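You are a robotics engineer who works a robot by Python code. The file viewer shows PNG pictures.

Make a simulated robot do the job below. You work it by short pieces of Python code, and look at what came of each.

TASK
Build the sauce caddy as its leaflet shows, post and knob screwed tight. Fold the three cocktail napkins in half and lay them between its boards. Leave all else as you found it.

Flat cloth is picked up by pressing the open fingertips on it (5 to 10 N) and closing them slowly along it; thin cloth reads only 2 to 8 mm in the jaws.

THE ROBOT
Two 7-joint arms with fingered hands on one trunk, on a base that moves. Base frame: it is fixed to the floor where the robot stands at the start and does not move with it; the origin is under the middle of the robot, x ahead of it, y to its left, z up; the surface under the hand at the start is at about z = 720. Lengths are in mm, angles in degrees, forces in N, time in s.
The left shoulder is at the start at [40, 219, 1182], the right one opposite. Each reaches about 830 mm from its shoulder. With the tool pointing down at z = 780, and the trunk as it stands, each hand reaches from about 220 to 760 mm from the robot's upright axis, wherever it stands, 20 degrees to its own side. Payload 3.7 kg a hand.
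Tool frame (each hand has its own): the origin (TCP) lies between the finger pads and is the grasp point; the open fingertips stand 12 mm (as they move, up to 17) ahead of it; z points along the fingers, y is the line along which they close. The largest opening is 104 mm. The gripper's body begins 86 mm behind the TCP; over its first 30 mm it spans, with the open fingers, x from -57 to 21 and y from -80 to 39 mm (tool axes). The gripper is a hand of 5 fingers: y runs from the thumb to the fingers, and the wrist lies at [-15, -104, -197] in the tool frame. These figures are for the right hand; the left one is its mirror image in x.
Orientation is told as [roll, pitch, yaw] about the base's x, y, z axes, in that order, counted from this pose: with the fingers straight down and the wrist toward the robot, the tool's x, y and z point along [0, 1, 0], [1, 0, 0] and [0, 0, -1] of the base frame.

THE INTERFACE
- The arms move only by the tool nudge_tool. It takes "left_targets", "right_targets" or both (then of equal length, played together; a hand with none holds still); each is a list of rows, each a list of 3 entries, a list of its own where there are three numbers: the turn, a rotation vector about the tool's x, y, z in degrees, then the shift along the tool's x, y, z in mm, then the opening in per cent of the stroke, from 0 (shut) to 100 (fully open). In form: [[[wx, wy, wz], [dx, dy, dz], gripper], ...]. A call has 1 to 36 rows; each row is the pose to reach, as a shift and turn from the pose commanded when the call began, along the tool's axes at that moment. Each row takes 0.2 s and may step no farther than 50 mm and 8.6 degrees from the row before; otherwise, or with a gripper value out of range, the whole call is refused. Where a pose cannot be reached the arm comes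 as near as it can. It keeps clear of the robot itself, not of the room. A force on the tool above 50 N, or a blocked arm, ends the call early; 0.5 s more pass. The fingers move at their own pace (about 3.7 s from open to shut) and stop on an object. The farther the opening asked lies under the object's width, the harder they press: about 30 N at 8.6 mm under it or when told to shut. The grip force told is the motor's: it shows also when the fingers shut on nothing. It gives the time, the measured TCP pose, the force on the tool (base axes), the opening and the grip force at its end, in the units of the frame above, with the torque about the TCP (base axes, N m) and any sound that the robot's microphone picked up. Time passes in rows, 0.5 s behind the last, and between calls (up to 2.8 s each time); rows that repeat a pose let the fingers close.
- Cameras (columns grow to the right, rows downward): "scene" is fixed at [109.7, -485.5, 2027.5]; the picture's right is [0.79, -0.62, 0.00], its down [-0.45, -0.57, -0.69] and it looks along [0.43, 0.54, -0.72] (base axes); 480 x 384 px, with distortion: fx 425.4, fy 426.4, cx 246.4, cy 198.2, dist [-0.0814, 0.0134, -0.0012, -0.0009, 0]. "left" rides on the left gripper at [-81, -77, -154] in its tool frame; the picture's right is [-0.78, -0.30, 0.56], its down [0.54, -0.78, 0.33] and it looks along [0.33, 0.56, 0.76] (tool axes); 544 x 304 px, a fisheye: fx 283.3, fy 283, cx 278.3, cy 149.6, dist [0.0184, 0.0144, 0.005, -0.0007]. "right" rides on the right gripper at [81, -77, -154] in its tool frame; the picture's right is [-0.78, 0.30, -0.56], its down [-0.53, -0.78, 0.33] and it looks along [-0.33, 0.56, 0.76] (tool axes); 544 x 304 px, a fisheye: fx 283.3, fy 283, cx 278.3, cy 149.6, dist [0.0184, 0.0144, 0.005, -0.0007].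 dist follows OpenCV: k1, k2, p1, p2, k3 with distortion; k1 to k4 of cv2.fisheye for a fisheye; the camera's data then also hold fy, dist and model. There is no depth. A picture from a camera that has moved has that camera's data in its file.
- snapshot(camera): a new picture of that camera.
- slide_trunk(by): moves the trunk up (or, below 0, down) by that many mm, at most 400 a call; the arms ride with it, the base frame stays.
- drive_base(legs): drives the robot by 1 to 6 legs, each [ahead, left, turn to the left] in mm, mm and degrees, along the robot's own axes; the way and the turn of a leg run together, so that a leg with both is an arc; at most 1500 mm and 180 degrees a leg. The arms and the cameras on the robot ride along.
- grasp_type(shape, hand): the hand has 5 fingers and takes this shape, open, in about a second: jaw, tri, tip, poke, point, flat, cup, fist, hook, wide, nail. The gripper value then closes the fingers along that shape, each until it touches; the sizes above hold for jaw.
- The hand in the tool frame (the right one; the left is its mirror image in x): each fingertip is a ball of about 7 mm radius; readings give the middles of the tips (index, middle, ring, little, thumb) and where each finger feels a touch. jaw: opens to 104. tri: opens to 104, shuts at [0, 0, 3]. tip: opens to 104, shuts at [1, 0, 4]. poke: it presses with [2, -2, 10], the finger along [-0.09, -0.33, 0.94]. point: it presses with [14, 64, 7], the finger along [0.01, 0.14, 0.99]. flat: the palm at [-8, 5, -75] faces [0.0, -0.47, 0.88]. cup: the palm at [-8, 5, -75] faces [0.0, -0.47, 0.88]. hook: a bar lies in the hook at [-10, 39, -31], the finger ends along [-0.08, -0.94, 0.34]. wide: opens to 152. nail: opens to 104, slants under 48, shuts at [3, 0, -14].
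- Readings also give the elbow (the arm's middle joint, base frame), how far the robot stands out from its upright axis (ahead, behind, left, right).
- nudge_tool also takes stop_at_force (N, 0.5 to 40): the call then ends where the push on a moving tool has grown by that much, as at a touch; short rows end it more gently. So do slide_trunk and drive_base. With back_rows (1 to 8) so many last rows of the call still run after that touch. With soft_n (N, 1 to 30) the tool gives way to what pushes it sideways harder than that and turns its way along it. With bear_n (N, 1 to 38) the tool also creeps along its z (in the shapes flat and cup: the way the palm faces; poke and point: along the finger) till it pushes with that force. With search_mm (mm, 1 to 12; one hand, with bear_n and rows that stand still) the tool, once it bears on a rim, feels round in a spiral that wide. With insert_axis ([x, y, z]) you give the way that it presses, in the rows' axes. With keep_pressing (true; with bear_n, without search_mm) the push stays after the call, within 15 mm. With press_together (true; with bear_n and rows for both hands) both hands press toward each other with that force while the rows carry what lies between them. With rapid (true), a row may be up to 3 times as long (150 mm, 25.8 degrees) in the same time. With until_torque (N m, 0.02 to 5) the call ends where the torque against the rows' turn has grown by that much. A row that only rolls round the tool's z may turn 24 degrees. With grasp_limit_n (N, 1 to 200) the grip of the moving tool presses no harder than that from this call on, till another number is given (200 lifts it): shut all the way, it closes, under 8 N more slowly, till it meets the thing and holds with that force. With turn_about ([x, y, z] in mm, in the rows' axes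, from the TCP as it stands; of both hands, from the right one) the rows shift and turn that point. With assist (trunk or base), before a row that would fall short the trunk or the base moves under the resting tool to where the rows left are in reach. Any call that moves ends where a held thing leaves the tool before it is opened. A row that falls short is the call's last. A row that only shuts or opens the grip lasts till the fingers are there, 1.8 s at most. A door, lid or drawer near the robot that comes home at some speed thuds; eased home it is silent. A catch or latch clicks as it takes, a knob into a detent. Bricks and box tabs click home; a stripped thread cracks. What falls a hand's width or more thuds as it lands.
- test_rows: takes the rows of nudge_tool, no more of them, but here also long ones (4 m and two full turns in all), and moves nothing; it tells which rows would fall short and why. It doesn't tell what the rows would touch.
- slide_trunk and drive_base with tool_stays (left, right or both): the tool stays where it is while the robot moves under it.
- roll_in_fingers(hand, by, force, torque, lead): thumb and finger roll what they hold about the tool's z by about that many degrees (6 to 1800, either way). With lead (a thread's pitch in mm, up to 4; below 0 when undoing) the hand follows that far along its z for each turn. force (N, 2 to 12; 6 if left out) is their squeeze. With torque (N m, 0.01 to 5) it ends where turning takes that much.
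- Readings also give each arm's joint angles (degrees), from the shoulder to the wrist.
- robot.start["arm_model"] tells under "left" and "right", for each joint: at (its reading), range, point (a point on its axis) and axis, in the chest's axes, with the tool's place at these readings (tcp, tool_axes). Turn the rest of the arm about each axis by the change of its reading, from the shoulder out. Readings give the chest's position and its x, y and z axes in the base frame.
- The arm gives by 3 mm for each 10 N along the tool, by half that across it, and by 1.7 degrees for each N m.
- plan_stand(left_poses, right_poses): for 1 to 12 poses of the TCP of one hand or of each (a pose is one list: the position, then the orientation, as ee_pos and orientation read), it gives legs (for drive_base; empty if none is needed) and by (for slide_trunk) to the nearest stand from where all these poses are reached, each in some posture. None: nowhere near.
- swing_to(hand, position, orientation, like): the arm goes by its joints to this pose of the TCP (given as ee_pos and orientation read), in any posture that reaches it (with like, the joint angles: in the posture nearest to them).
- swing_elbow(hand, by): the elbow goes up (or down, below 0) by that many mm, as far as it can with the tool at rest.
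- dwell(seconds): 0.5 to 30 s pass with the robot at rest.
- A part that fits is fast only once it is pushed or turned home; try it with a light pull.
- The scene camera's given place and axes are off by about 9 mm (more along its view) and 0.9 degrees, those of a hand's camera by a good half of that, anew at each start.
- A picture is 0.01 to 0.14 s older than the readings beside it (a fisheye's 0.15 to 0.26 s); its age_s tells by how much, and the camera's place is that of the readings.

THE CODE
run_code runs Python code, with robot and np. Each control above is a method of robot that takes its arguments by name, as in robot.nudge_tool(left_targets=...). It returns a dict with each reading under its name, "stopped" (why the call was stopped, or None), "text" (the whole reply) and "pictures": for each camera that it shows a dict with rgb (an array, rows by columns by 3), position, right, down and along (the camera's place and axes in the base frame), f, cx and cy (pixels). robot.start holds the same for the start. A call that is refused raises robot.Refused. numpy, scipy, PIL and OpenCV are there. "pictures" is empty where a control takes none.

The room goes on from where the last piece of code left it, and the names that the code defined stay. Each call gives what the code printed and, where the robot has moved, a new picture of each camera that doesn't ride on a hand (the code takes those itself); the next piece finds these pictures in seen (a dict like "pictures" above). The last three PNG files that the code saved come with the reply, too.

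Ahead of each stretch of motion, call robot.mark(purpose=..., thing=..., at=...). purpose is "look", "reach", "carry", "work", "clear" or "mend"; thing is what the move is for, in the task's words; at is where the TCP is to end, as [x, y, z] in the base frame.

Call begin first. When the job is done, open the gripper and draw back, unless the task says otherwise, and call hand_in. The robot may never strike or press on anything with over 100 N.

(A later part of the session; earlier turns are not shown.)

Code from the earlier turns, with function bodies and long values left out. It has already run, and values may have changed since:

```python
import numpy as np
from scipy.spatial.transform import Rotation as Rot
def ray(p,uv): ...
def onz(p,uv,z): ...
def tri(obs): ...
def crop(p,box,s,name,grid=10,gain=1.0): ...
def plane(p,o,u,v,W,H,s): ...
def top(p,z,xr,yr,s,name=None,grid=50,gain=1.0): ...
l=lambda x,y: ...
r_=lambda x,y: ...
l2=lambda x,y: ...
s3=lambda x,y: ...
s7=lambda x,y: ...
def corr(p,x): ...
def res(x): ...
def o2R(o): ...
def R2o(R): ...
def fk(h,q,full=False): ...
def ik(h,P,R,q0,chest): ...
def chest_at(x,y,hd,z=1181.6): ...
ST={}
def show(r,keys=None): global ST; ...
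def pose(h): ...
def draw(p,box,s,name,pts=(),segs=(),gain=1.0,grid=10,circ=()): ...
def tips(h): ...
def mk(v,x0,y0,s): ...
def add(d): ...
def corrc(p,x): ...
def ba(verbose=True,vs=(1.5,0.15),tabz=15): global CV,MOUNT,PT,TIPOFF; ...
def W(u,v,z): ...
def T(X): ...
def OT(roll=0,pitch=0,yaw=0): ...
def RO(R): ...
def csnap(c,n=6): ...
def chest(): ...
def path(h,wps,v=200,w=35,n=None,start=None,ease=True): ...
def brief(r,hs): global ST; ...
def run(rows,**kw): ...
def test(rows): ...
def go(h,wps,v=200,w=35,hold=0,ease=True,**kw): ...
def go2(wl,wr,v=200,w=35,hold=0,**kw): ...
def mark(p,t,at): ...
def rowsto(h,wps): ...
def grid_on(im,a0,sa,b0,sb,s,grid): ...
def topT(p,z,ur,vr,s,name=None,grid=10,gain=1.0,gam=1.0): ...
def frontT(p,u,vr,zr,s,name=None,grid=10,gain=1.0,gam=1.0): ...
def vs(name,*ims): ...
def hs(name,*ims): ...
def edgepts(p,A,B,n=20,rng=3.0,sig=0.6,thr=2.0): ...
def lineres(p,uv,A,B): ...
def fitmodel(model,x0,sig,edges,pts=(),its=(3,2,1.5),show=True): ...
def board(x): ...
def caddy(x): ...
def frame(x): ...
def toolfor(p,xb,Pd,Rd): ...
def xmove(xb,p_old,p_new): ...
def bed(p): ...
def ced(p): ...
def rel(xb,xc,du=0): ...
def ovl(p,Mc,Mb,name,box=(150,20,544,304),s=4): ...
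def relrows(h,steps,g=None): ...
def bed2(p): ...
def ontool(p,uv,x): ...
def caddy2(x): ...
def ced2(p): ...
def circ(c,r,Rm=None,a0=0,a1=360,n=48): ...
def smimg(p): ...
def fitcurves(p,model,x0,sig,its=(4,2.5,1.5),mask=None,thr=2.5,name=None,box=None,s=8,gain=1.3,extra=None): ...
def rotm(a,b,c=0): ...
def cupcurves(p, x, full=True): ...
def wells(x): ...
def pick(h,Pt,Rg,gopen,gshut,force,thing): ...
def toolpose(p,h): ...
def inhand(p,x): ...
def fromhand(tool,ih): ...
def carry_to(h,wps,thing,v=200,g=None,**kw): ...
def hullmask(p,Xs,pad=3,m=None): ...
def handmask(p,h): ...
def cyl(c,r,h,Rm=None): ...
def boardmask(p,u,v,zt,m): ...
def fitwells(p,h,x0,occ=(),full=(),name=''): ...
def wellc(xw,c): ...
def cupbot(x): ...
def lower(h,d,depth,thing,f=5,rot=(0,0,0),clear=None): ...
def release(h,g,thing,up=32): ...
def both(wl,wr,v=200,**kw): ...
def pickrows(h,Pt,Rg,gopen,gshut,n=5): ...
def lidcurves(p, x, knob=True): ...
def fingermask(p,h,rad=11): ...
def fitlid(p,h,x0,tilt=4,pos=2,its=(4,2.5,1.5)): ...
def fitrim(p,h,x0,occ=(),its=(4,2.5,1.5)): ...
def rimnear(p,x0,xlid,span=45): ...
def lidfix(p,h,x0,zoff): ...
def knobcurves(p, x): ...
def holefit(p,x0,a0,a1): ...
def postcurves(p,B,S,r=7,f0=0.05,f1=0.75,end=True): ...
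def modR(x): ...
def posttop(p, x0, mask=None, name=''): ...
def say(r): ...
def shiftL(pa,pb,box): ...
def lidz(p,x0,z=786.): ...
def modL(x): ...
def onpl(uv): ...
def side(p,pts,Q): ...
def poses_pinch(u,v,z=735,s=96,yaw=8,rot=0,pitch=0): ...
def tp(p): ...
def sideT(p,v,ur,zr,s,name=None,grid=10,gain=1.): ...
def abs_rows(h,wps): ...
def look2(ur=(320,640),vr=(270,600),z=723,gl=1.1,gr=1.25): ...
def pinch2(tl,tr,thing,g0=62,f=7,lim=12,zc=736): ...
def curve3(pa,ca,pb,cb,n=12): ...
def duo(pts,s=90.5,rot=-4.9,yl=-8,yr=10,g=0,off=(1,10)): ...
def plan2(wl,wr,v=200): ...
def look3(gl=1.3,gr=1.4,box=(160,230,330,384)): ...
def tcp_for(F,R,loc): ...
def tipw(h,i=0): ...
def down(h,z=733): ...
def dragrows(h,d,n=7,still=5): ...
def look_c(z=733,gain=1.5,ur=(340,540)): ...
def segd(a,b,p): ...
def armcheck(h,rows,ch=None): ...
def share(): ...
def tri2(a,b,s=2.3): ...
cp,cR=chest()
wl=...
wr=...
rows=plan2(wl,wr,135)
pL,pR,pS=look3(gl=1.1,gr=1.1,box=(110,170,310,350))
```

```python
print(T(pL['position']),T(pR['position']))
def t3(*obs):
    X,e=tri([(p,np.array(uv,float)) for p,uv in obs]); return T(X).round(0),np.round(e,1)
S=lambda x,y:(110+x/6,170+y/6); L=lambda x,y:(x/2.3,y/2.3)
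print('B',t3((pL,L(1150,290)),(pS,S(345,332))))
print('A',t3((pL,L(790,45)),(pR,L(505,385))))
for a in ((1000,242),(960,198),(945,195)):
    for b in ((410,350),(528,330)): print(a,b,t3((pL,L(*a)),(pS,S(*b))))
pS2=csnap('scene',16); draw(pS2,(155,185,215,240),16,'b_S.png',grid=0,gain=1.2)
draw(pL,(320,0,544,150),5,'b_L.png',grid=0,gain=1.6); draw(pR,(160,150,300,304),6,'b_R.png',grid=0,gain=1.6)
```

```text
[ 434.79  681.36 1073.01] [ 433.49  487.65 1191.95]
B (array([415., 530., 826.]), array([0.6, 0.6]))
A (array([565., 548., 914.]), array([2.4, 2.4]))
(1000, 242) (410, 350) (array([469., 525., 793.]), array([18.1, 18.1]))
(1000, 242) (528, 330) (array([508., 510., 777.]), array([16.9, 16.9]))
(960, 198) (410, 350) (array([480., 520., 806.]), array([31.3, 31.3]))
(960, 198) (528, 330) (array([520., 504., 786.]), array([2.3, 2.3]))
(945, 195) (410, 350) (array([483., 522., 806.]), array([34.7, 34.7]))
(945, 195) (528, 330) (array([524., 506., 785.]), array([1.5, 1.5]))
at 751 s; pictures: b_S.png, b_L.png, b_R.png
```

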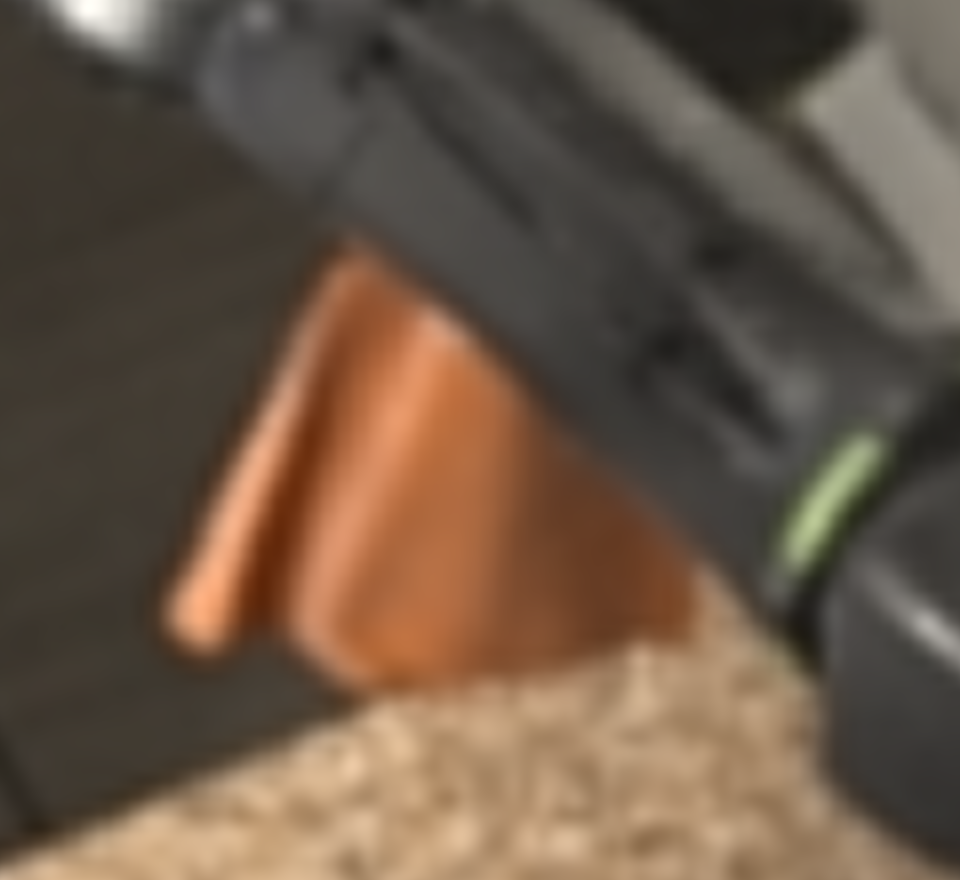

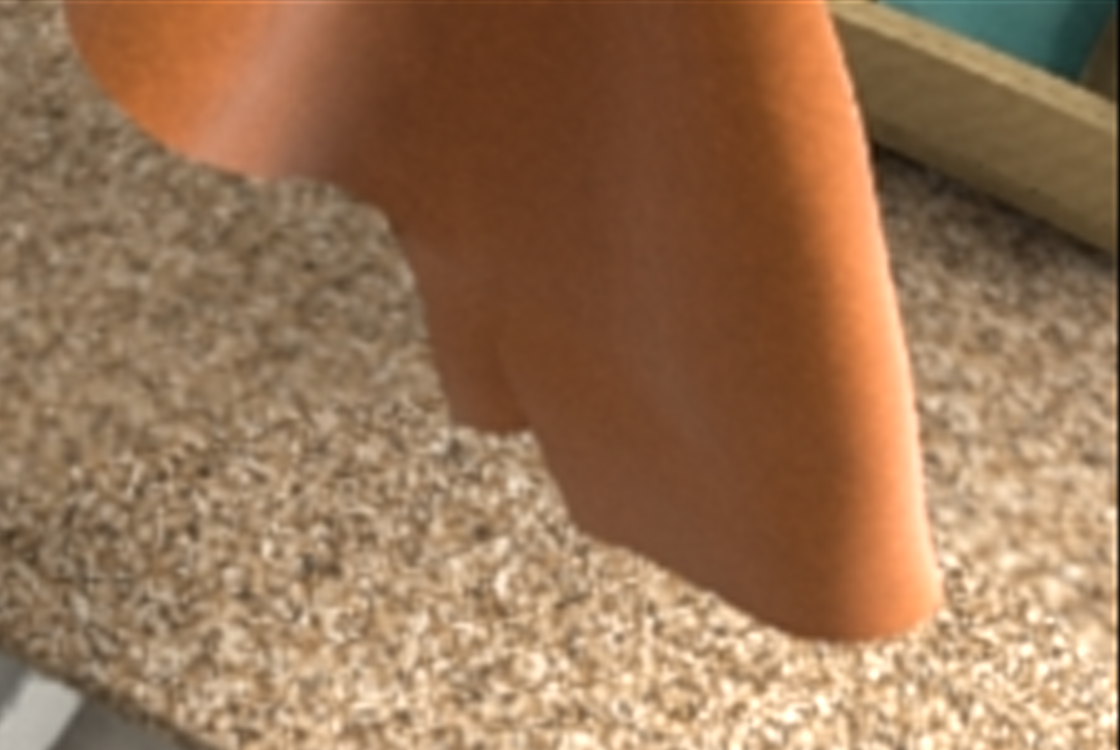

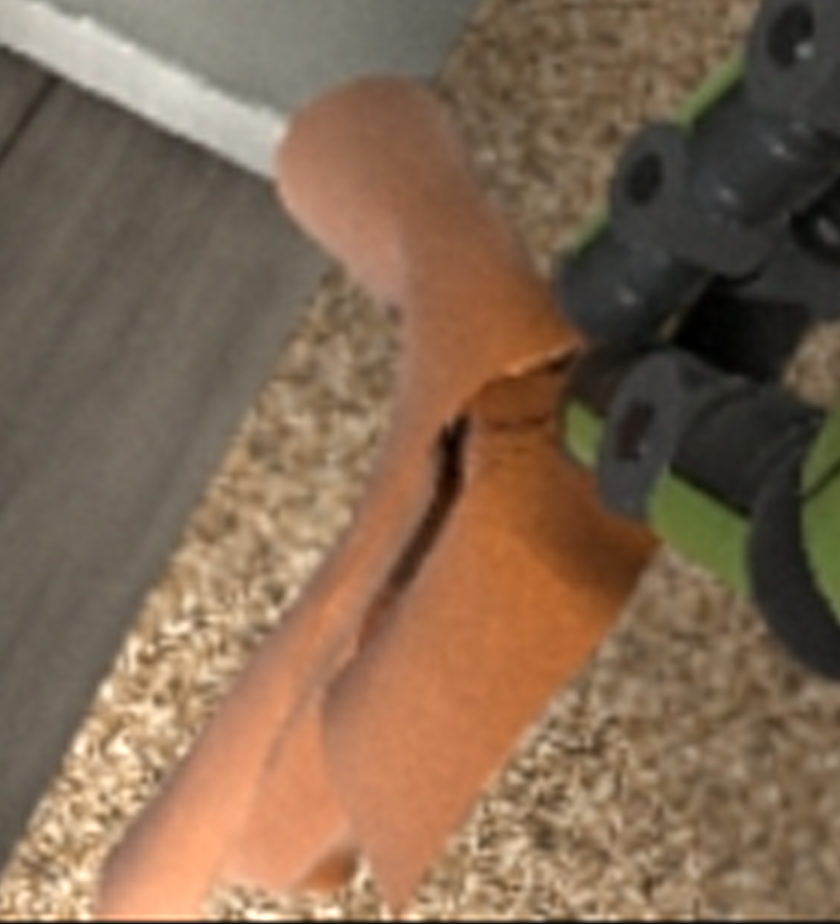

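```python
print('C',t3((pS2,(175.5,225.5)),(pR,(160+265/6,150+880/6))), t3((pS2,(180,227.5)),(pR,(160+335/6,150+885/6))))
print('B',t3((pS2,(167.8,225)),(pL,(320+880/5,630/5))))
# near-right corner from the right camera: 118 mm from the pinch
Pp=tipw('right',4)*0.5+0.25*(tipw('right',0)+tipw('right',1)); print('pinch',T(Pp))
def atdist(p,uv,c,dist):
    o=np.array(p['position'],float); d=ray(p,np.array(uv,float))[0]; b=d@(o-c); q=b*b-((o-c)@(o-c)-dist**2)
    return T(o+d*(-b+np.sqrt(max(q,0)))).round(0)
print('NR corner',atdist(pR,(160+400/6,150+915/6),Pp,112))
for nm,uv in (('FL',(320+575/5,525/5)),('NL',(320+455/5,425/5)),('Bl',(320+880/5,635/5))): print(nm,[atdist(pL,uv,Pp,dd) for dd in (220,235,250)])
def Rl(th,ro): return Rot.from_rotvec(np.array([0,0,np.radians(th)])).as_matrix()@OT(ro,0,0)
for G,th,ro in [((520,520,835),86,-45),((520,520,835),70,-40),((520,520,835),86,-30),((540,410,835),42,-45),((540,440,835),55,-40)]:
    for q0 in ([52,86,-74,84,125,-47,-49],[55,50,-85,115,30,-70,80]):
        q,e,pts=ik('left',W(*G),Rl(th,ro),np.array(q0,float),chest()); print(G,th,ro,round(e,1),q.round(0),T(pts[3]).round(0),T(pts[5]).round(0))
```

```text
C (array([438., 506., 835.]), array([0.8, 0.8])) (array([446., 493., 832.]), array([2.1, 2.1]))
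B (array([418., 531., 825.]), array([1.5, 1.5]))
pinch [ 507.55  483.24 1011.77]
NR corner [442. 481. 921.]
FL [array([487., 524., 797.]), array([490., 514., 779.]), array([493., 505., 763.])]
NL [array([523., 511., 794.]), array([528., 502., 778.]), array([532., 492., 763.])]
Bl [array([418., 526., 815.]), array([417., 515., 797.]), array([416., 505., 780.])]
(520, 520, 835) 86 -45 0.0 [ 10.  51. -56. 121. 161.  95. -18.] [ 205.  667. 1021.] [363. 426. 964.]
(520, 520, 835) 86 -45 0.0 [ 20.  54. -68. 121. -15. -97. 169.] [ 231.  677. 1041.] [363. 426. 964.]
(520, 520, 835) 70 -40 0.0 [-12.  45. -26. 124. 161.  73. -47.] [ 124.  650. 1001.] [354. 469. 976.]
(520, 520, 835) 70 -40 0.0 [ 27.  64. -78. 124. -11. -82. 164.] [ 232.  709. 1093.] [354. 469. 976.]
(520, 520, 835) 86 -30 0.0 [ -2.  32. -27. 121. 161.  98. -55.] [165. 592. 956.] [401. 424. 998.]
(520, 520, 835) 86 -30 0.0 [  31.   54.  -71.  121.    5. -102.  160.] [ 265.  677. 1058.] [401. 424. 998.]
(540, 410, 835) 42 -45 0.0 [ 24.  59. -74. 121. 160.  59. -30.] [ 235.  695. 1069.] [362. 452. 964.]
(540, 410, 835) 42 -45 0.0 [ 24.  59. -73. 121. -20. -59. 150.] [ 233.  694. 1067.] [362. 452. 964.]
(540, 440, 835) 55 -40 1.9 [-12.  31. -23. 122. 161.  64. -69.] [119. 590. 957.] [366. 432. 975.]
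(540, 440, 835) 55 -40 0.0 [ 27.  57. -75. 123. -14. -75. 151.] [ 247.  687. 1063.] [367. 434. 976.]
at 751 s; pictures: none, as the robot has not moved
```

```python
PRn,RRn=pose('right'); Rz=lambda a:Rot.from_euler('z',a,degrees=True).as_matrix()
wr=[(W(535,425,1012),Rz(-18)@RRn,0),(W(560,372,1010),Rz(-45)@RRn,0)]
wl=[(W(500,620,895),Rl(0,-25),70),(W(475,545,875),Rl(38,-42),84),(W(462,478,858),Rl(68,-55),92)]
rows=plan2(wl,wr,130); print(len(rows['left'])); t=test(rows)
def qcheck(h,rows,k=3):
    P0,R0=pose(h); q=np.array(ST[h+'_joint angles'],float)
    for i,(w,d,g) in enumerate(rows):
        q,e,pts=ik(h,P0+R0@np.array(d),R0@Rot.from_rotvec(np.radians(w)).as_matrix(),q,chest())
        if i%k==0 or i==len(rows)-1: print(h,i,round(e,1),q.round(0),T(pts[3]).round(0),T(pts[5]).round(0))
qcheck('left',rows['left']); qcheck('right',rows['right'],6)
```

```text
18
test: every row is in reach
left fingertips at the last pose, as now bent (base frame): [[540.0, 450.0, 863.0], [531.0, 454.0, 849.0], [458.0, 444.0, 869.0], [447.0, 448.0, 863.0], [499.0, 387.0, 856.0]]
right fingertips at the last pose, as now bent (base frame): [[607.0, 310.0, 1010.0], [595.0, 302.0, 1004.0], [558.0, 276.0, 1061.0], [548.0, 268.0, 1059.0], [595.0, 314.0, 1010.0]]
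left 0 0.0 [ 52.  87. -75.  86. 126. -45. -46.] [ 187.  748. 1211.] [ 456.  777. 1097.]
left 3 0.0 [ 48.  92. -78.  98. 128. -29. -27.] [ 165.  750. 1226.] [ 419.  741. 1079.]
left 6 0.0 [ 38.  95. -77. 110. 112.  -8.   6.] [ 153.  750. 1240.] [ 375.  695. 1057.]
left 9 0.0 [ -3.  97. -49. 121. 143.  21.  -9.] [ 170.  749. 1251.] [ 331.  640. 1030.]
left 12 0.0 [ -6.  86. -52. 129. 147.  47.  -9.] [ 165.  748. 1193.] [ 293.  566. 1002.]
left 15 0.0 [ -8.  67. -54. 132. 142.  73. -11.] [ 147.  716. 1088.] [269. 477. 970.]
left 17 0.0 [ -9.  59. -55. 131. 138.  80. -12.] [ 141.  694. 1051.] [265. 445. 959.]
right 0 0.0 [ 80. -13. -90.  89.  39. -79. 111.] [ 458.   87. 1180.] [ 413.  377. 1188.]
right 6 0.0 [ 80. -10. -90.  94.  37. -92. 124.] [ 462.   71. 1176.] [ 411.  359. 1186.]
right 12 0.0 [  79.  -10.  -89.   93.   36. -103.  135.] [ 461.   72. 1171.] [ 413.  361. 1185.]
right 17 0.0 [  78.  -12.  -88.   90.   36. -109.  142.] [ 458.   79. 1166.] [ 419.  370. 1184.]
at 751 s; pictures: scene
```

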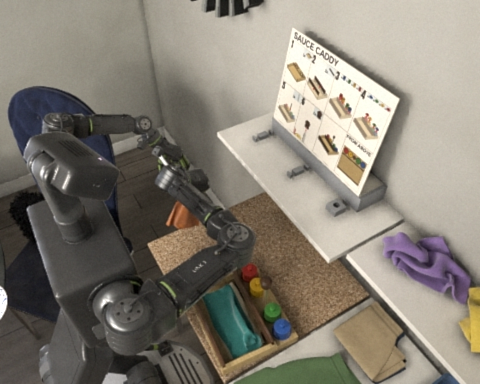

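```python
for uv in ((45,88),(85,105),(110,150),(115,200),(12,115)):
    print(uv,[T(onz(pS2,np.array(uv,float),z)).round(0) if np.ndim(onz(pS2,np.array(uv,float),z))==1 else T(onz(pS2,np.array(uv,float),z)[0]).round(0) for z in (700,850,1000)])
wl2=[(W(500,610,915),Rl(-15,-5),70),(W(480,555,905),Rl(15,-10),80),(W(470,520,885),Rl(45,-30),88),(W(468,480,860),Rl(66,-50),92)]
rows2=plan2(wl2,wr,130); print(len(rows2['left'])); t=test(rows2); qcheck('left',rows2['left'],2)
```

```text
(45, 88) [array([ 239., 1957.,  700.]), array([ 231., 1682.,  850.]), array([ 222., 1407., 1000.])]
(85, 105) [array([ 393., 1654.,  700.]), array([ 367., 1413.,  850.]), array([ 342., 1173., 1000.])]
(110, 150) [array([ 391., 1211.,  700.]), array([ 366., 1021.,  850.]), array([ 340.,  831., 1000.])]
(115, 200) [array([304., 881., 700.]), array([288., 728., 850.]), array([ 272.,  575., 1000.])]
(12, 115) [array([  22., 1785.,  700.]), array([  38., 1529.,  850.]), array([  54., 1274., 1000.])]
20
test: every row is in reach
left fingertips at the last pose, as now bent (base frame): [[547.0, 450.0, 864.0], [538.0, 456.0, 851.0], [467.0, 447.0, 876.0], [455.0, 451.0, 871.0], [504.0, 389.0, 858.0]]
right fingertips at the last pose, as now bent (base frame): [[607.0, 310.0, 1010.0], [595.0, 302.0, 1004.0], [558.0, 276.0, 1061.0], [548.0, 268.0, 1059.0], [595.0, 314.0, 1010.0]]
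left 0 0.0 [ 52.  88. -74.  89. 123. -44. -45.] [ 183.  749. 1214.] [ 454.  766. 1102.]
left 2 0.0 [ 50.  93. -75. 106. 100. -31. -15.] [ 161.  750. 1232.] [ 424.  702. 1110.]
left 4 0.0 [ 51.  95. -78. 120.  62. -29.  33.] [ 154.  750. 1236.] [ 395.  643. 1109.]
left 6 0.0 [ 51.  93. -81. 127.  39. -37.  66.] [ 158.  750. 1231.] [ 378.  603. 1103.]
left 8 0.0 [ 50.  91. -83. 132.  26. -46.  90.] [ 169.  750. 1222.] [ 364.  571. 1095.]
left 10 0.0 [ 48.  89. -85. 135.  16. -52. 111.] [ 175.  749. 1214.] [ 348.  553. 1082.]
left 12 0.0 [ 44.  87. -88. 137.   4. -56. 131.] [ 181.  748. 1205.] [ 330.  539. 1064.]
left 14 0.0 [ 39.  83. -90. 138.  -9. -64. 150.] [ 193.  745. 1183.] [ 311.  517. 1040.]
left 16 0.0 [ 33.  75. -92. 137. -20. -76. 165.] [ 211.  734. 1145.] [ 293.  486. 1010.]
left 18 0.0 [ 12.  66. -74. 133. -31. -83. 169.] [ 193.  714. 1088.] [280. 456. 981.]
left 19 0.0 [  9.  64. -71. 133. -33. -84. 169.] [ 186.  709. 1077.] [279. 450. 975.]
at 751 s; pictures: scene
```

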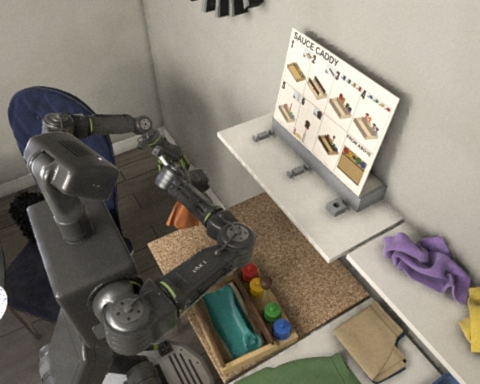

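```python
wl2=[(W(500,610,915),Rl(-15,-5),70),(W(482,558,905),Rl(14,-10),80),(W(474,524,885),Rl(42,-30),88),(W(474,488,862),Rl(60,-48),92)]
wr=[(W(535,425,1012),Rz(-19)@RRn,0),(W(560,370,1010),Rz(-47)@RRn,0)]
rows2=plan2(wl2,wr,130); t=test(rows2)
if 'every row' in t['text']:
    mark('mend','orange napkin',wl2[-1][0]); r=run(rows2); r=robot.dwell(seconds=1.0)
    pL,pR,pS=look3(gl=1.2,gr=1.2,box=(130,170,270,290))
    print(T(pL['position']),T(pR['position']),T(ST['left_elbow']))
```

```text
test: every row is in reach
left fingertips at the last pose, as now bent (base frame): [[557.0, 454.0, 866.0], [548.0, 461.0, 853.0], [477.0, 459.0, 881.0], [465.0, 465.0, 876.0], [507.0, 398.0, 860.0]]
right fingertips at the last pose, as now bent (base frame): [[607.0, 307.0, 1010.0], [594.0, 300.0, 1004.0], [557.0, 275.0, 1061.0], [547.0, 268.0, 1059.0], [595.0, 312.0, 1010.0]]
>> left joints allow a turn about the tool's z of: [150.0, -100.0]
>> right joints allow a turn about the tool's z of: [40.0, -240.0]
left t 755.1 uvz [474.68 487.79 862.4 ] rpy [-48.5  -0.1  60.2] F [-0.3  -0.03  1.  ] Tq [0.0, 0.11, 0.02] w 92.2 gf 0.0 q [23.9, 70.6, -85.9, 132.7, -29.8, -77.9, 172.5]
right t 755.1 uvz [ 558.8   369.78 1009.8 ] rpy [ 23.9   0.  -43.1] F [ 0.32 -0.16  0.1 ] Tq [0.02, 0.06, 0.02] w 0.0 gf 15.9 q [79.1, -12.4, -89.1, 89.6, 38.6, -110.1, 144.4]
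[ 382.38  453.18 1024.54] [ 511.72  431.64 1188.25] [ 206.31  722.6  1118.  ]
at 756 s; pictures: scene, b_L.png, b_R.png, b_S.png
```

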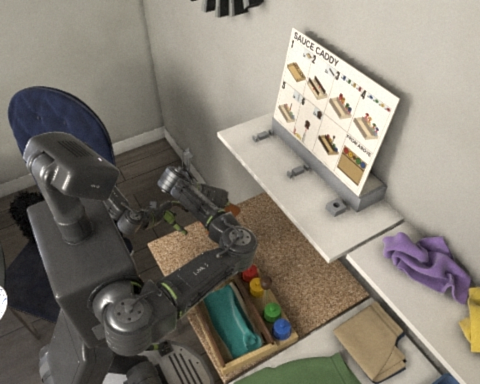

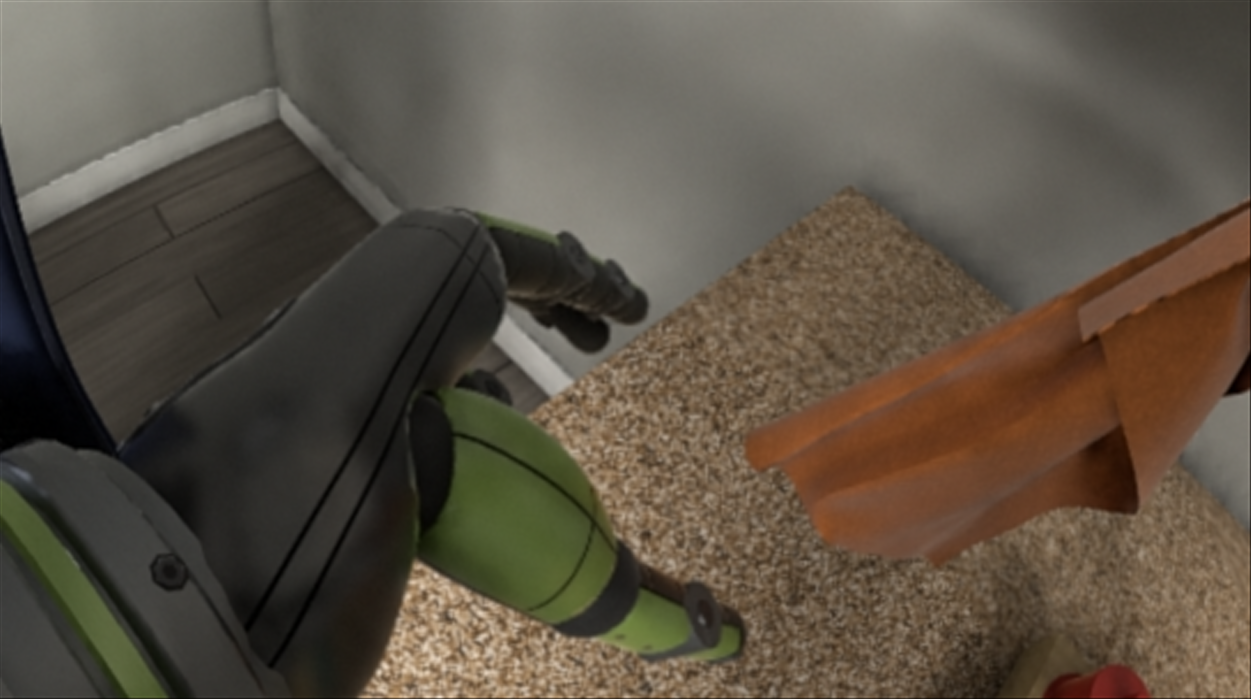

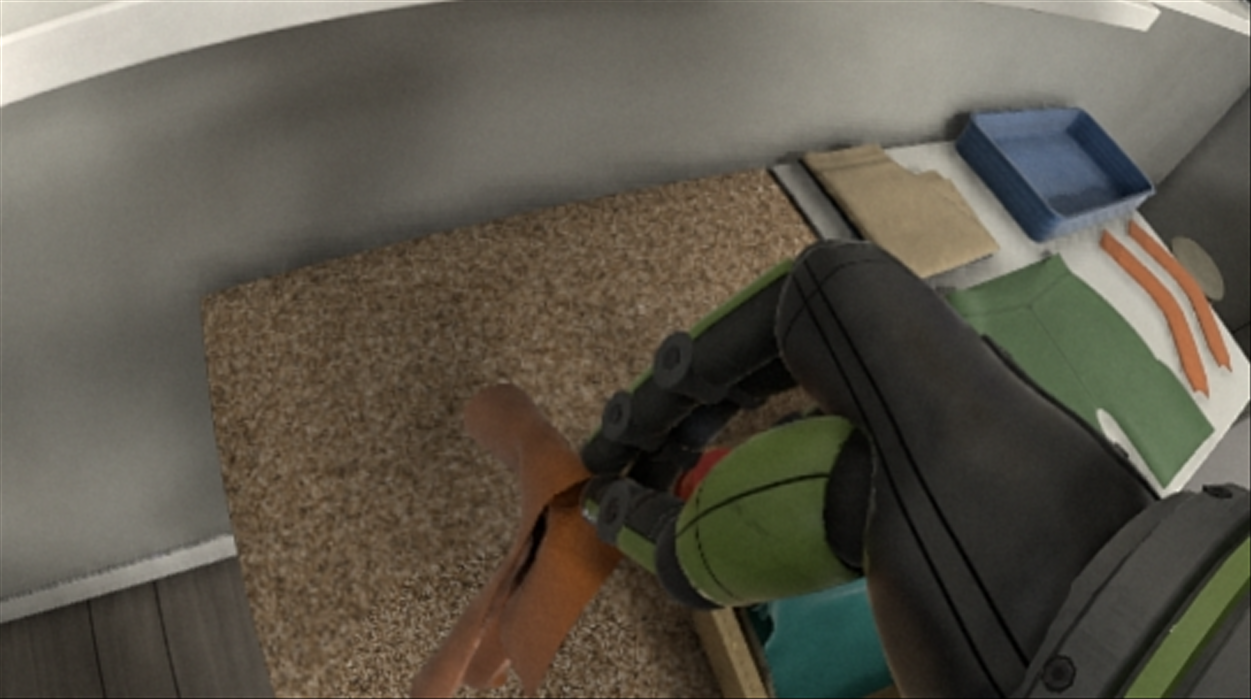

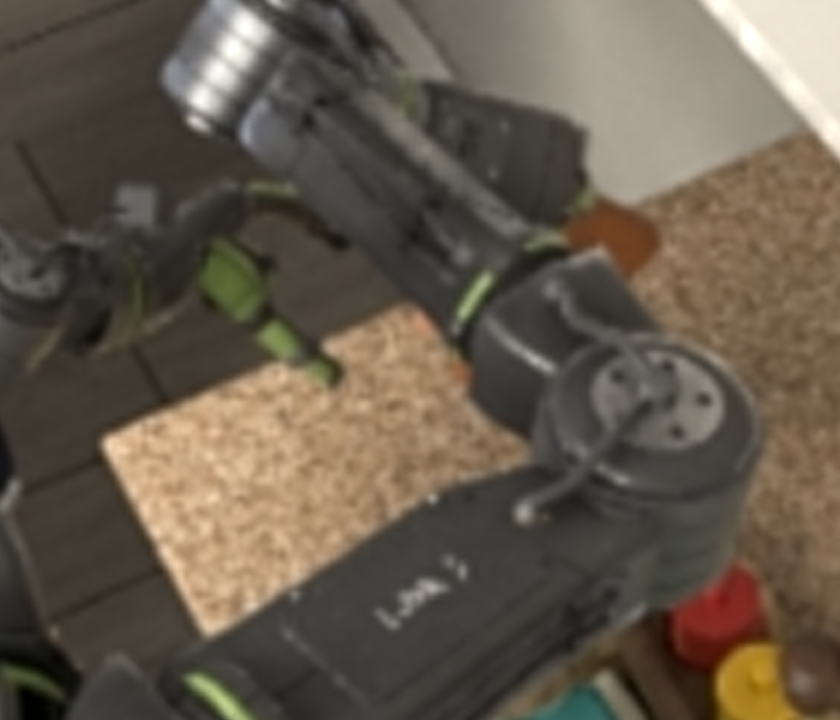

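```python
Pp=tipw('right',4)*0.5+0.25*(tipw('right',0)+tipw('right',1)); print('pinch',T(Pp))
print('C',t3((pL,L(822,528)),(pR,L(478,686))))
print('B',t3((pL,L(756,452)),(pR,L(425,712))))
print('NR',t3((pL,L(1080,308)),(pR,L(530,693))),t3((pL,L(1083,340)),(pR,L(530,693))))
for nm,uv in (('B',L(756,452)),('C',L(822,528)),('NL',L(938,566))):
    o=np.array(pL['position'],float); d=ray(pL,np.array(uv))[0]
    print(nm,[(T(o+d*t).round(0).tolist(),round(np.linalg.norm(o+d*t-Pp))) for t in (220,240,260,280,300)])
p0=np.array([507.5,483.2,1011.8]); R47=Rot.from_euler('z',-47,degrees=True).as_matrix()
pred={k:T(Pp)+R47@(np.array(x)-p0) for k,x in dict(B=(417,531,825),C=(440,503,834),FL=(490,514,779),NL=(524,505,785)).items()}; print(pred)
draw(pL,(280,60,544,290),4.5,'b_L.png',pts=[W(*x) for x in pred.values()],grid=0,gain=1.7); draw(pR,(160,150,300,304),6,'b_R.png',pts=[W(*x) for x in pred.values()],grid=0,gain=1.8)
```

```text
pinch [ 557.7   375.   1007.82]
C (array([524., 433., 820.]), array([3.3, 3.3]))
B (array([521., 467., 833.]), array([0.1, 0.1]))
NR (array([512., 423., 959.]), array([3.4, 3.4])) (array([511., 420., 954.]), array([0.9, 0.9]))
B [([511.0, 466.0, 847.0], 191), ([523.0, 468.0, 830.0], 203), ([534.0, 469.0, 814.0], 216), ([546.0, 470.0, 798.0], 231), ([558.0, 471.0, 782.0], 246)]
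C [([507.0, 433.0, 844.0], 181), ([518.0, 431.0, 828.0], 193), ([530.0, 429.0, 812.0], 206), ([541.0, 427.0, 795.0], 220), ([552.0, 426.0, 779.0], 235)]
NL [([515.0, 396.0, 859.0], 157), ([527.0, 391.0, 844.0], 168), ([539.0, 386.0, 829.0], 181), ([551.0, 381.0, 813.0], 195), ([564.0, 375.0, 798.0], 210)]
{'B': array([530.94, 473.79, 821.02]), 'C': array([526.15, 437.87, 830.02]), 'FL': array([568.29, 408.81, 775.02]), 'NL': array([584.9 , 377.8 , 781.02])}
at 756 s; pictures: b_L.png, b_R.png
```

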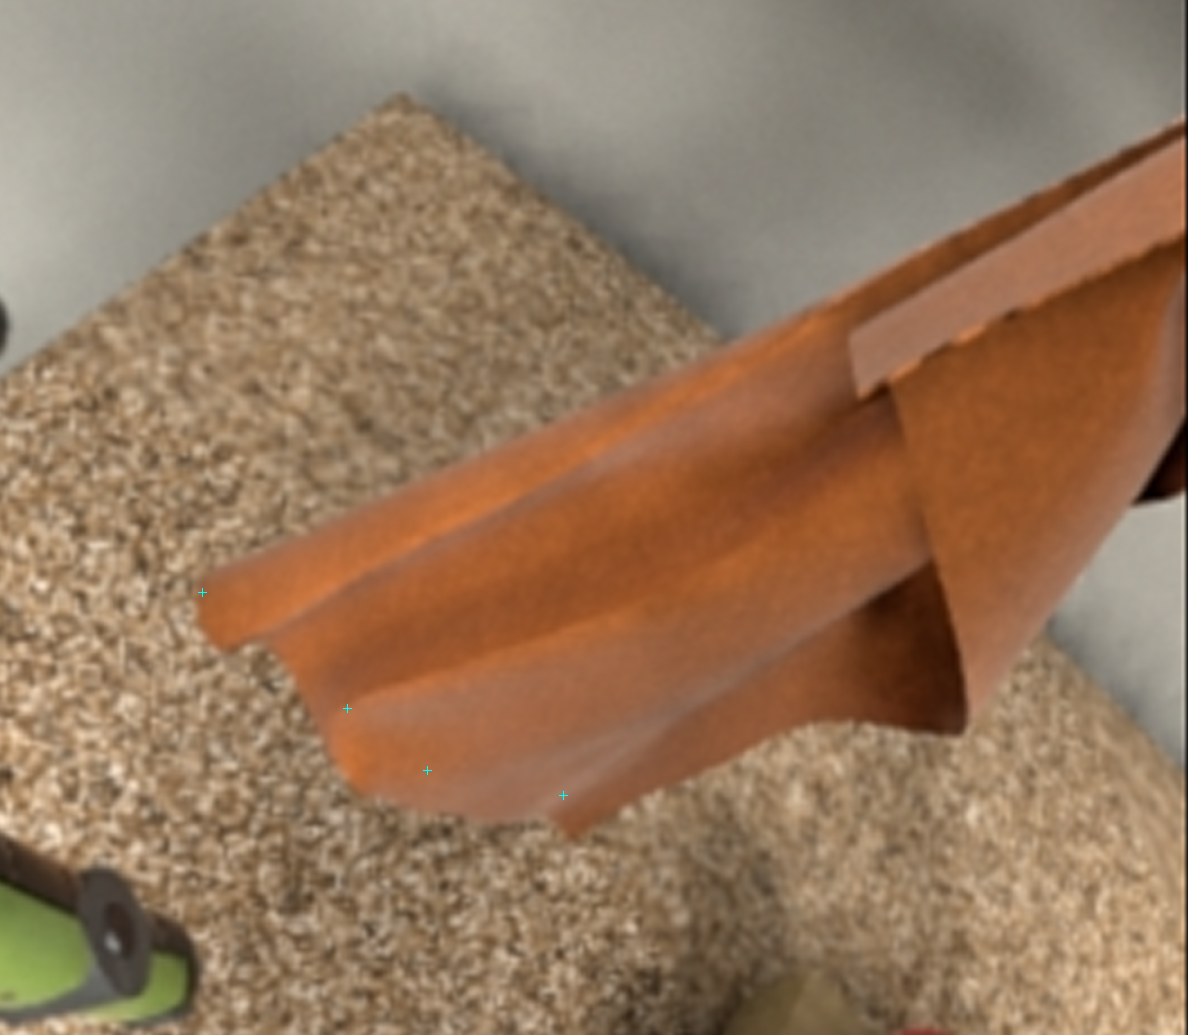

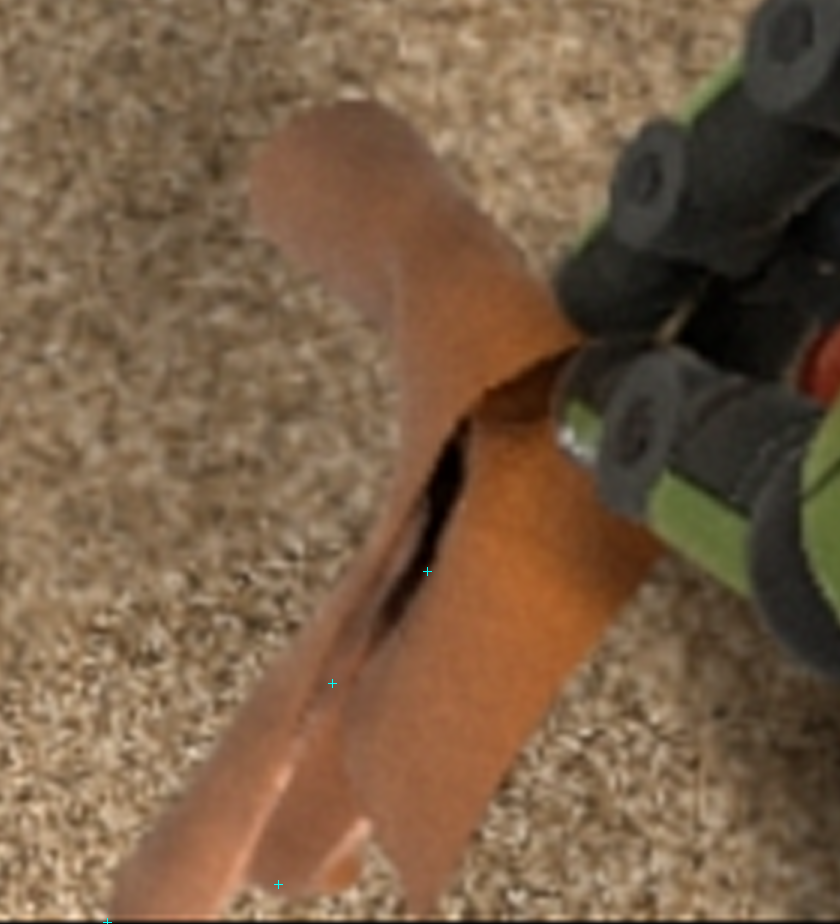

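```python
PRn,RRn=pose('right'); qL=np.array(ST['left_joint angles'],float); qR=np.array(ST['right_joint angles'],float)
G0=W(541,440,842)
res=[]
for dR in (0,-10,-20):
  for dv in (0,-25):
    for dro in (0,-8):
        Rr=Rz(dR)@RRn@Rot.from_rotvec([0,np.radians(dro),0]).as_matrix(); Pr=PRn+W(0,dv,0)
        q,e,pts=ik('right',Pr,Rr,qR,chest())
        if e>0.5: print('R no',dR,dv,dro,round(e,1),q.round(0)); continue
        G=Pr+Rz(dR)@(G0-PRn)
        for ro in (-40,-50):
            R=Rl(83+dR,ro); q2,e2,p2=ik('left',G,R,qL,chest())
            cam=G+R@np.array([-81,-77,-154]); hp=[Pr+Rr@np.array(x) for x in ((0,-55,-65),(0,-30,-25),(0,-10,0),(-10,-40,-120))]
            print(dR,dv,dro,RO(Rr),'qR',q[4:].round(0),'| ro',ro,round(e2,1),q2.round(0),'cam clear',round(min(np.linalg.norm(cam-x) for x in hp)),T(G).round(0))
```

```text
0 0 0 [ 23.9   0.  -43.1] qR [  39. -110.  144.] | ro -40 0.0 [  31.   41.  -76.  118.   -8. -107.  163.] cam clear 43 [541. 440. 842.]
0 0 0 [ 23.9   0.  -43.1] qR [  39. -110.  144.] | ro -50 0.0 [  25.   42.  -75.  117.  -21. -103.  169.] cam clear 71 [541. 440. 842.]
0 0 -8 [ 15.9   0.  -43.1] qR [  44. -112.  137.] | ro -40 0.0 [  31.   41.  -76.  118.   -8. -107.  163.] cam clear 46 [541. 440. 842.]
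0 0 -8 [ 15.9   0.  -43.1] qR [  44. -112.  137.] | ro -50 0.0 [  25.   42.  -75.  117.  -21. -103.  169.] cam clear 74 [541. 440. 842.]
0 -25 0 [ 23.9   0.  -43.1] qR [  39. -111.  145.] | ro -40 0.0 [  31.   37.  -76.  116.  -10. -110.  162.] cam clear 43 [541. 415. 842.]
0 -25 0 [ 23.9   0.  -43.1] qR [  39. -111.  145.] | ro -50 0.0 [  27.   37.  -78.  115.  -22. -106.  169.] cam clear 71 [541. 415. 842.]
0 -25 -8 [ 15.9   0.  -43.1] qR [  46. -112.  140.] | ro -40 0.0 [  31.   37.  -76.  116.  -10. -110.  162.] cam clear 46 [541. 415. 842.]
0 -25 -8 [ 15.9   0.  -43.1] qR [  46. -112.  140.] | ro -50 0.0 [  27.   37.  -78.  115.  -22. -106.  169.] cam clear 74 [541. 415. 842.]
-10 0 0 [ 23.9   0.  -53.1] qR [  46. -112.  154.] | ro -40 0.0 [ 34.  47. -78. 119.  -8. -96. 160.] cam clear 43 [553. 442. 842.]
-10 0 0 [ 23.9   0.  -53.1] qR [  46. -112.  154.] | ro -50 0.0 [ 29.  48. -80. 118. -20. -92. 168.] cam clear 71 [553. 442. 842.]
-10 0 -8 [ 15.9   0.  -53.1] qR [  53. -112.  148.] | ro -40 0.0 [ 34.  47. -78. 119.  -8. -96. 160.] cam clear 46 [553. 442. 842.]
-10 0 -8 [ 15.9   0.  -53.1] qR [  53. -112.  148.] | ro -50 0.0 [ 29.  48. -80. 118. -20. -92. 168.] cam clear 74 [553. 442. 842.]
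-10 -25 0 [ 23.9   0.  -53.1] qR [  48. -112.  157.] | ro -40 0.0 [ 34.  43. -79. 118.  -9. -99. 159.] cam clear 43 [553. 417. 842.]
-10 -25 0 [ 23.9   0.  -53.1] qR [  48. -112.  157.] | ro -50 0.0 [ 29.  44. -80. 117. -21. -95. 167.] cam clear 71 [553. 417. 842.]
-10 -25 -8 [ 15.9   0.  -53.1] qR [  55. -112.  150.] | ro -40 0.0 [ 34.  43. -79. 118.  -9. -99. 159.] cam clear 46 [553. 417. 842.]
-10 -25 -8 [ 15.9   0.  -53.1] qR [  55. -112.  150.] | ro -50 0.0 [ 29.  44. -80. 117. -21. -95. 167.] cam clear 74 [553. 417. 842.]
R no -20 0 0 5.4 [  87.  -20.  -96.   77.   55. -112.  164.]
R no -20 0 -8 12.2 [  88.  -20.  -94.   73.   60. -112.  157.]
-20 -25 0 [ 23.9   0.  -63.1] qR [  58. -112.  166.] | ro -40 0.0 [ 37.  48. -81. 119.  -8. -87. 155.] cam clear 43 [566. 417. 842.]
-20 -25 0 [ 23.9   0.  -63.1] qR [  58. -112.  166.] | ro -50 0.0 [ 32.  49. -82. 117. -21. -82. 165.] cam clear 71 [566. 417. 842.]
-20 -25 -8 [ 15.9   0.  -63.1] qR [  64. -112.  159.] | ro -40 0.0 [ 37.  48. -81. 119.  -8. -87. 155.] cam clear 46 [566. 417. 842.]
-20 -25 -8 [ 15.9   0.  -63.1] qR [  64. -112.  159.] | ro -50 0.0 [ 32.  49. -82. 117. -21. -82. 165.] cam clear 74 [566. 417. 842.]
at 756 s; pictures: none, as the robot has not moved
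```

```python
wl=[(W(492,455,852),Rl(76,-50),98),(W(522,442,846),Rl(82,-50),98),(W(545,439,843),Rl(83,-50),98)]
rows={'left':path('left',wl,70)}; t=test(rows)
if 'every row' in t['text']:
    mark('reach','orange napkin',wl[-1][0]); r=run(rows); r=robot.dwell(seconds=0.5)
    pL=csnap('left'); pR=csnap('right'); pS=csnap('scene',12)
    P,R=pose('left'); seg=[(P+R@np.array([0,-50,3]),P+R@np.array([0,50,3]))]
    draw(pL,(180,60,544,304),3.4,'b_L.png',segs=seg,pts=[P+R@np.array([0,0,3])],grid=0,gain=1.6); draw(pR,(100,130,330,304),5,'b_R.png',segs=seg,grid=0,gain=1.7); draw(pS,(140,180,250,270),9,'b_S.png',segs=seg,grid=0,gain=1.2)
```

```text
test: every row is in reach
left fingertips at the last pose, as now bent (base frame): [[613.0, 423.0, 847.0], [602.0, 426.0, 833.0], [533.0, 380.0, 859.0], [521.0, 381.0, 854.0], [581.0, 320.0, 839.0]]
>> left joints allow a turn about the tool's z of: [210.0, -100.0]
left t 758.5 uvz [545.06 438.96 842.1 ] rpy [-49.9   0.1  82.9] F [-0.37 -0.24  0.6 ] Tq [-0.04, 0.05, 0.02] w 97.3 gf 0.1 q [8.3, 34.5, -53.2, 116.7, -32.3, -95.5, 153.6]
at 759 s; pictures: scene, b_L.png, b_R.png, b_S.png
```

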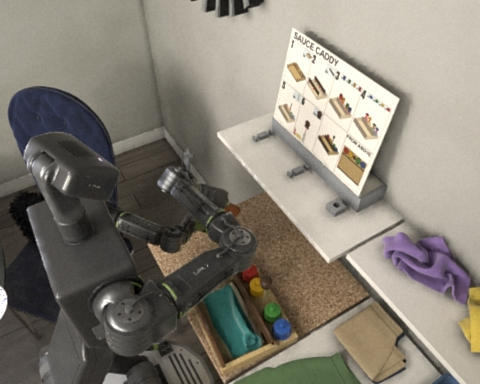

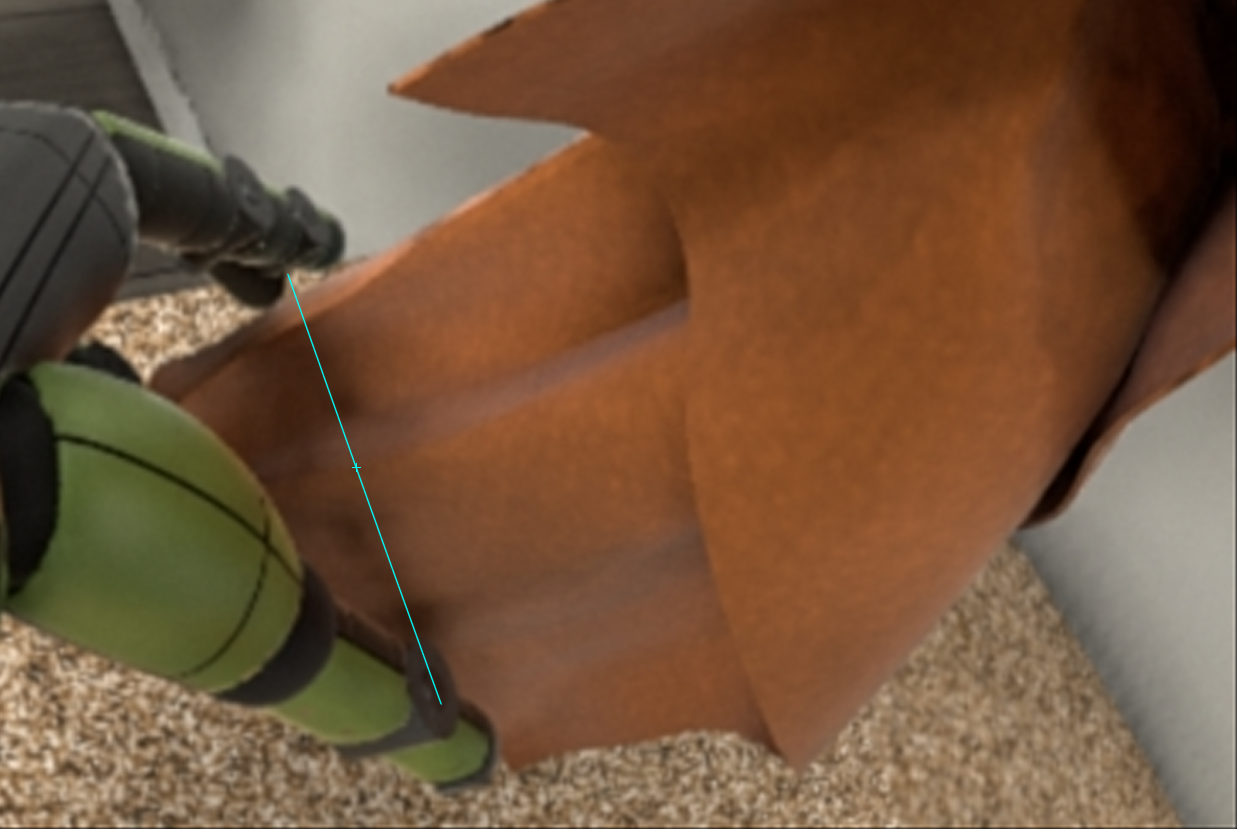

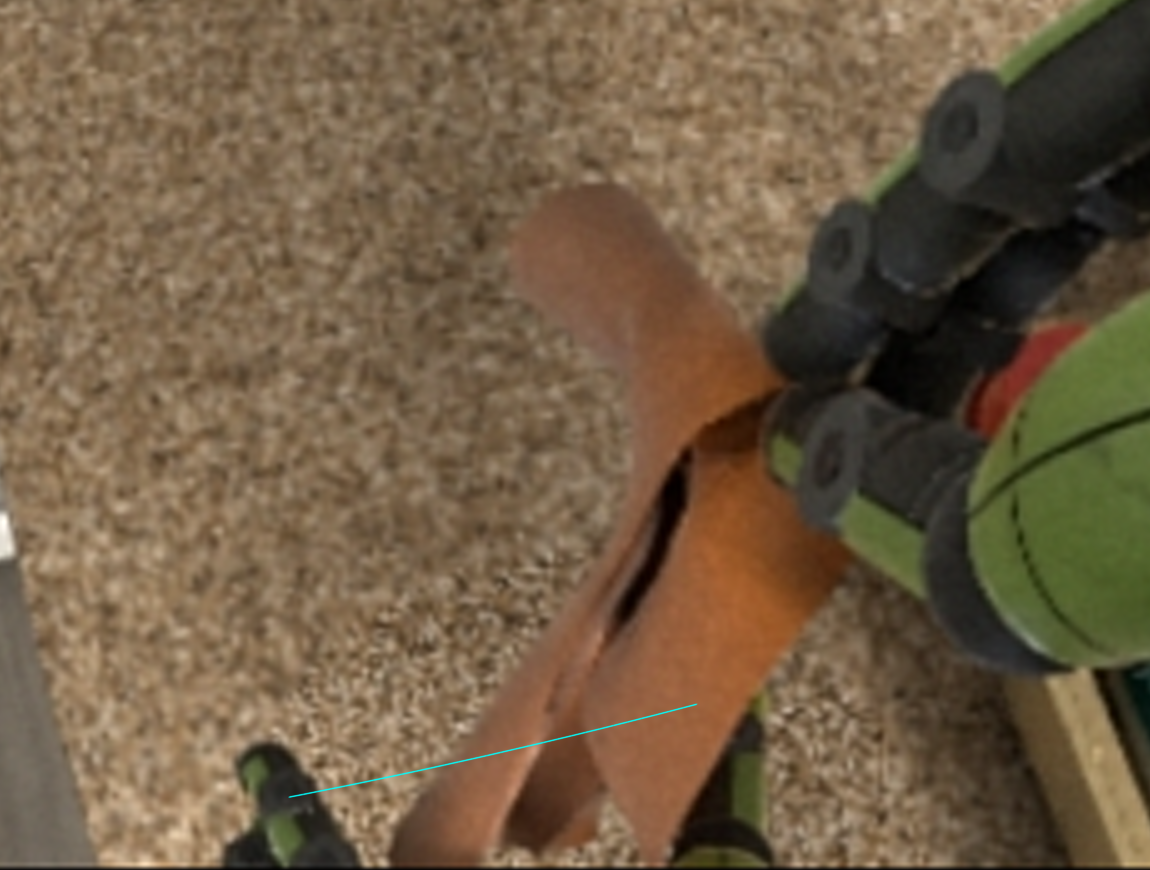

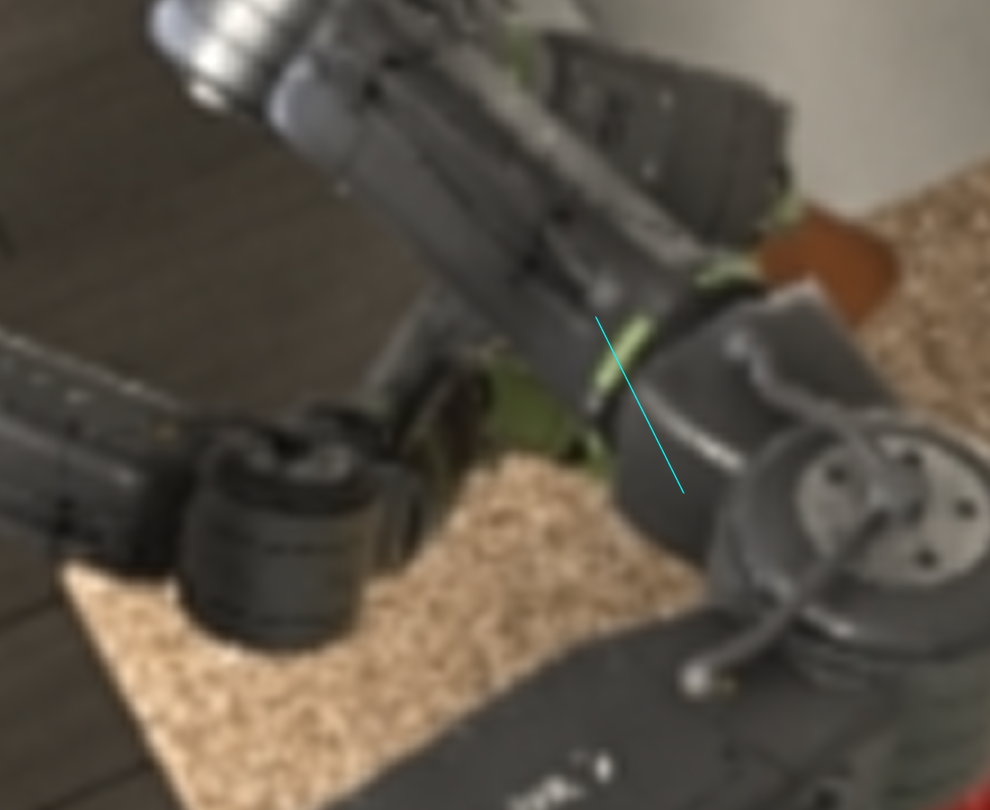

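```python
mark('mend','orange napkin',pose('left')[0])
r=run({'left':[[[0,0,0],[0,0,0],0]]*4},grasp_limit_n=12); print(ST['left_fingertips'])
pL=csnap('left'); pR=csnap('right')
draw(pL,(180,60,544,304),3.4,'b_L.png',grid=0,gain=1.6); draw(pR,(100,130,330,304),5,'b_R.png',grid=0,gain=1.7)
```

```text
>> left_mean force: [-0.28, -0.12, 0.61]
>> right_mean force: [0.29, -0.24, 0.02]
>> left joints allow a turn about the tool's z of: [210.0, -100.0]
left t 765.1 uvz [545.07 438.86 842.5 ] rpy [-49.9   0.1  82.9] F [-0.29 -0.13  0.6 ] Tq [-0.04, 0.06, 0.02] w 7.0 gf 0.1 q [8.3, 34.6, -53.3, 116.8, -32.3, -95.5, 153.7]
[[-9.0, 18.7, 4.3], [8.7, -0.2, 4.0], [25.2, -7.4, -55.7], [37.6, -8.9, -62.6], [-0.5, -13.2, 2.8]]
at 767 s; pictures: scene, b_L.png, b_R.png
```

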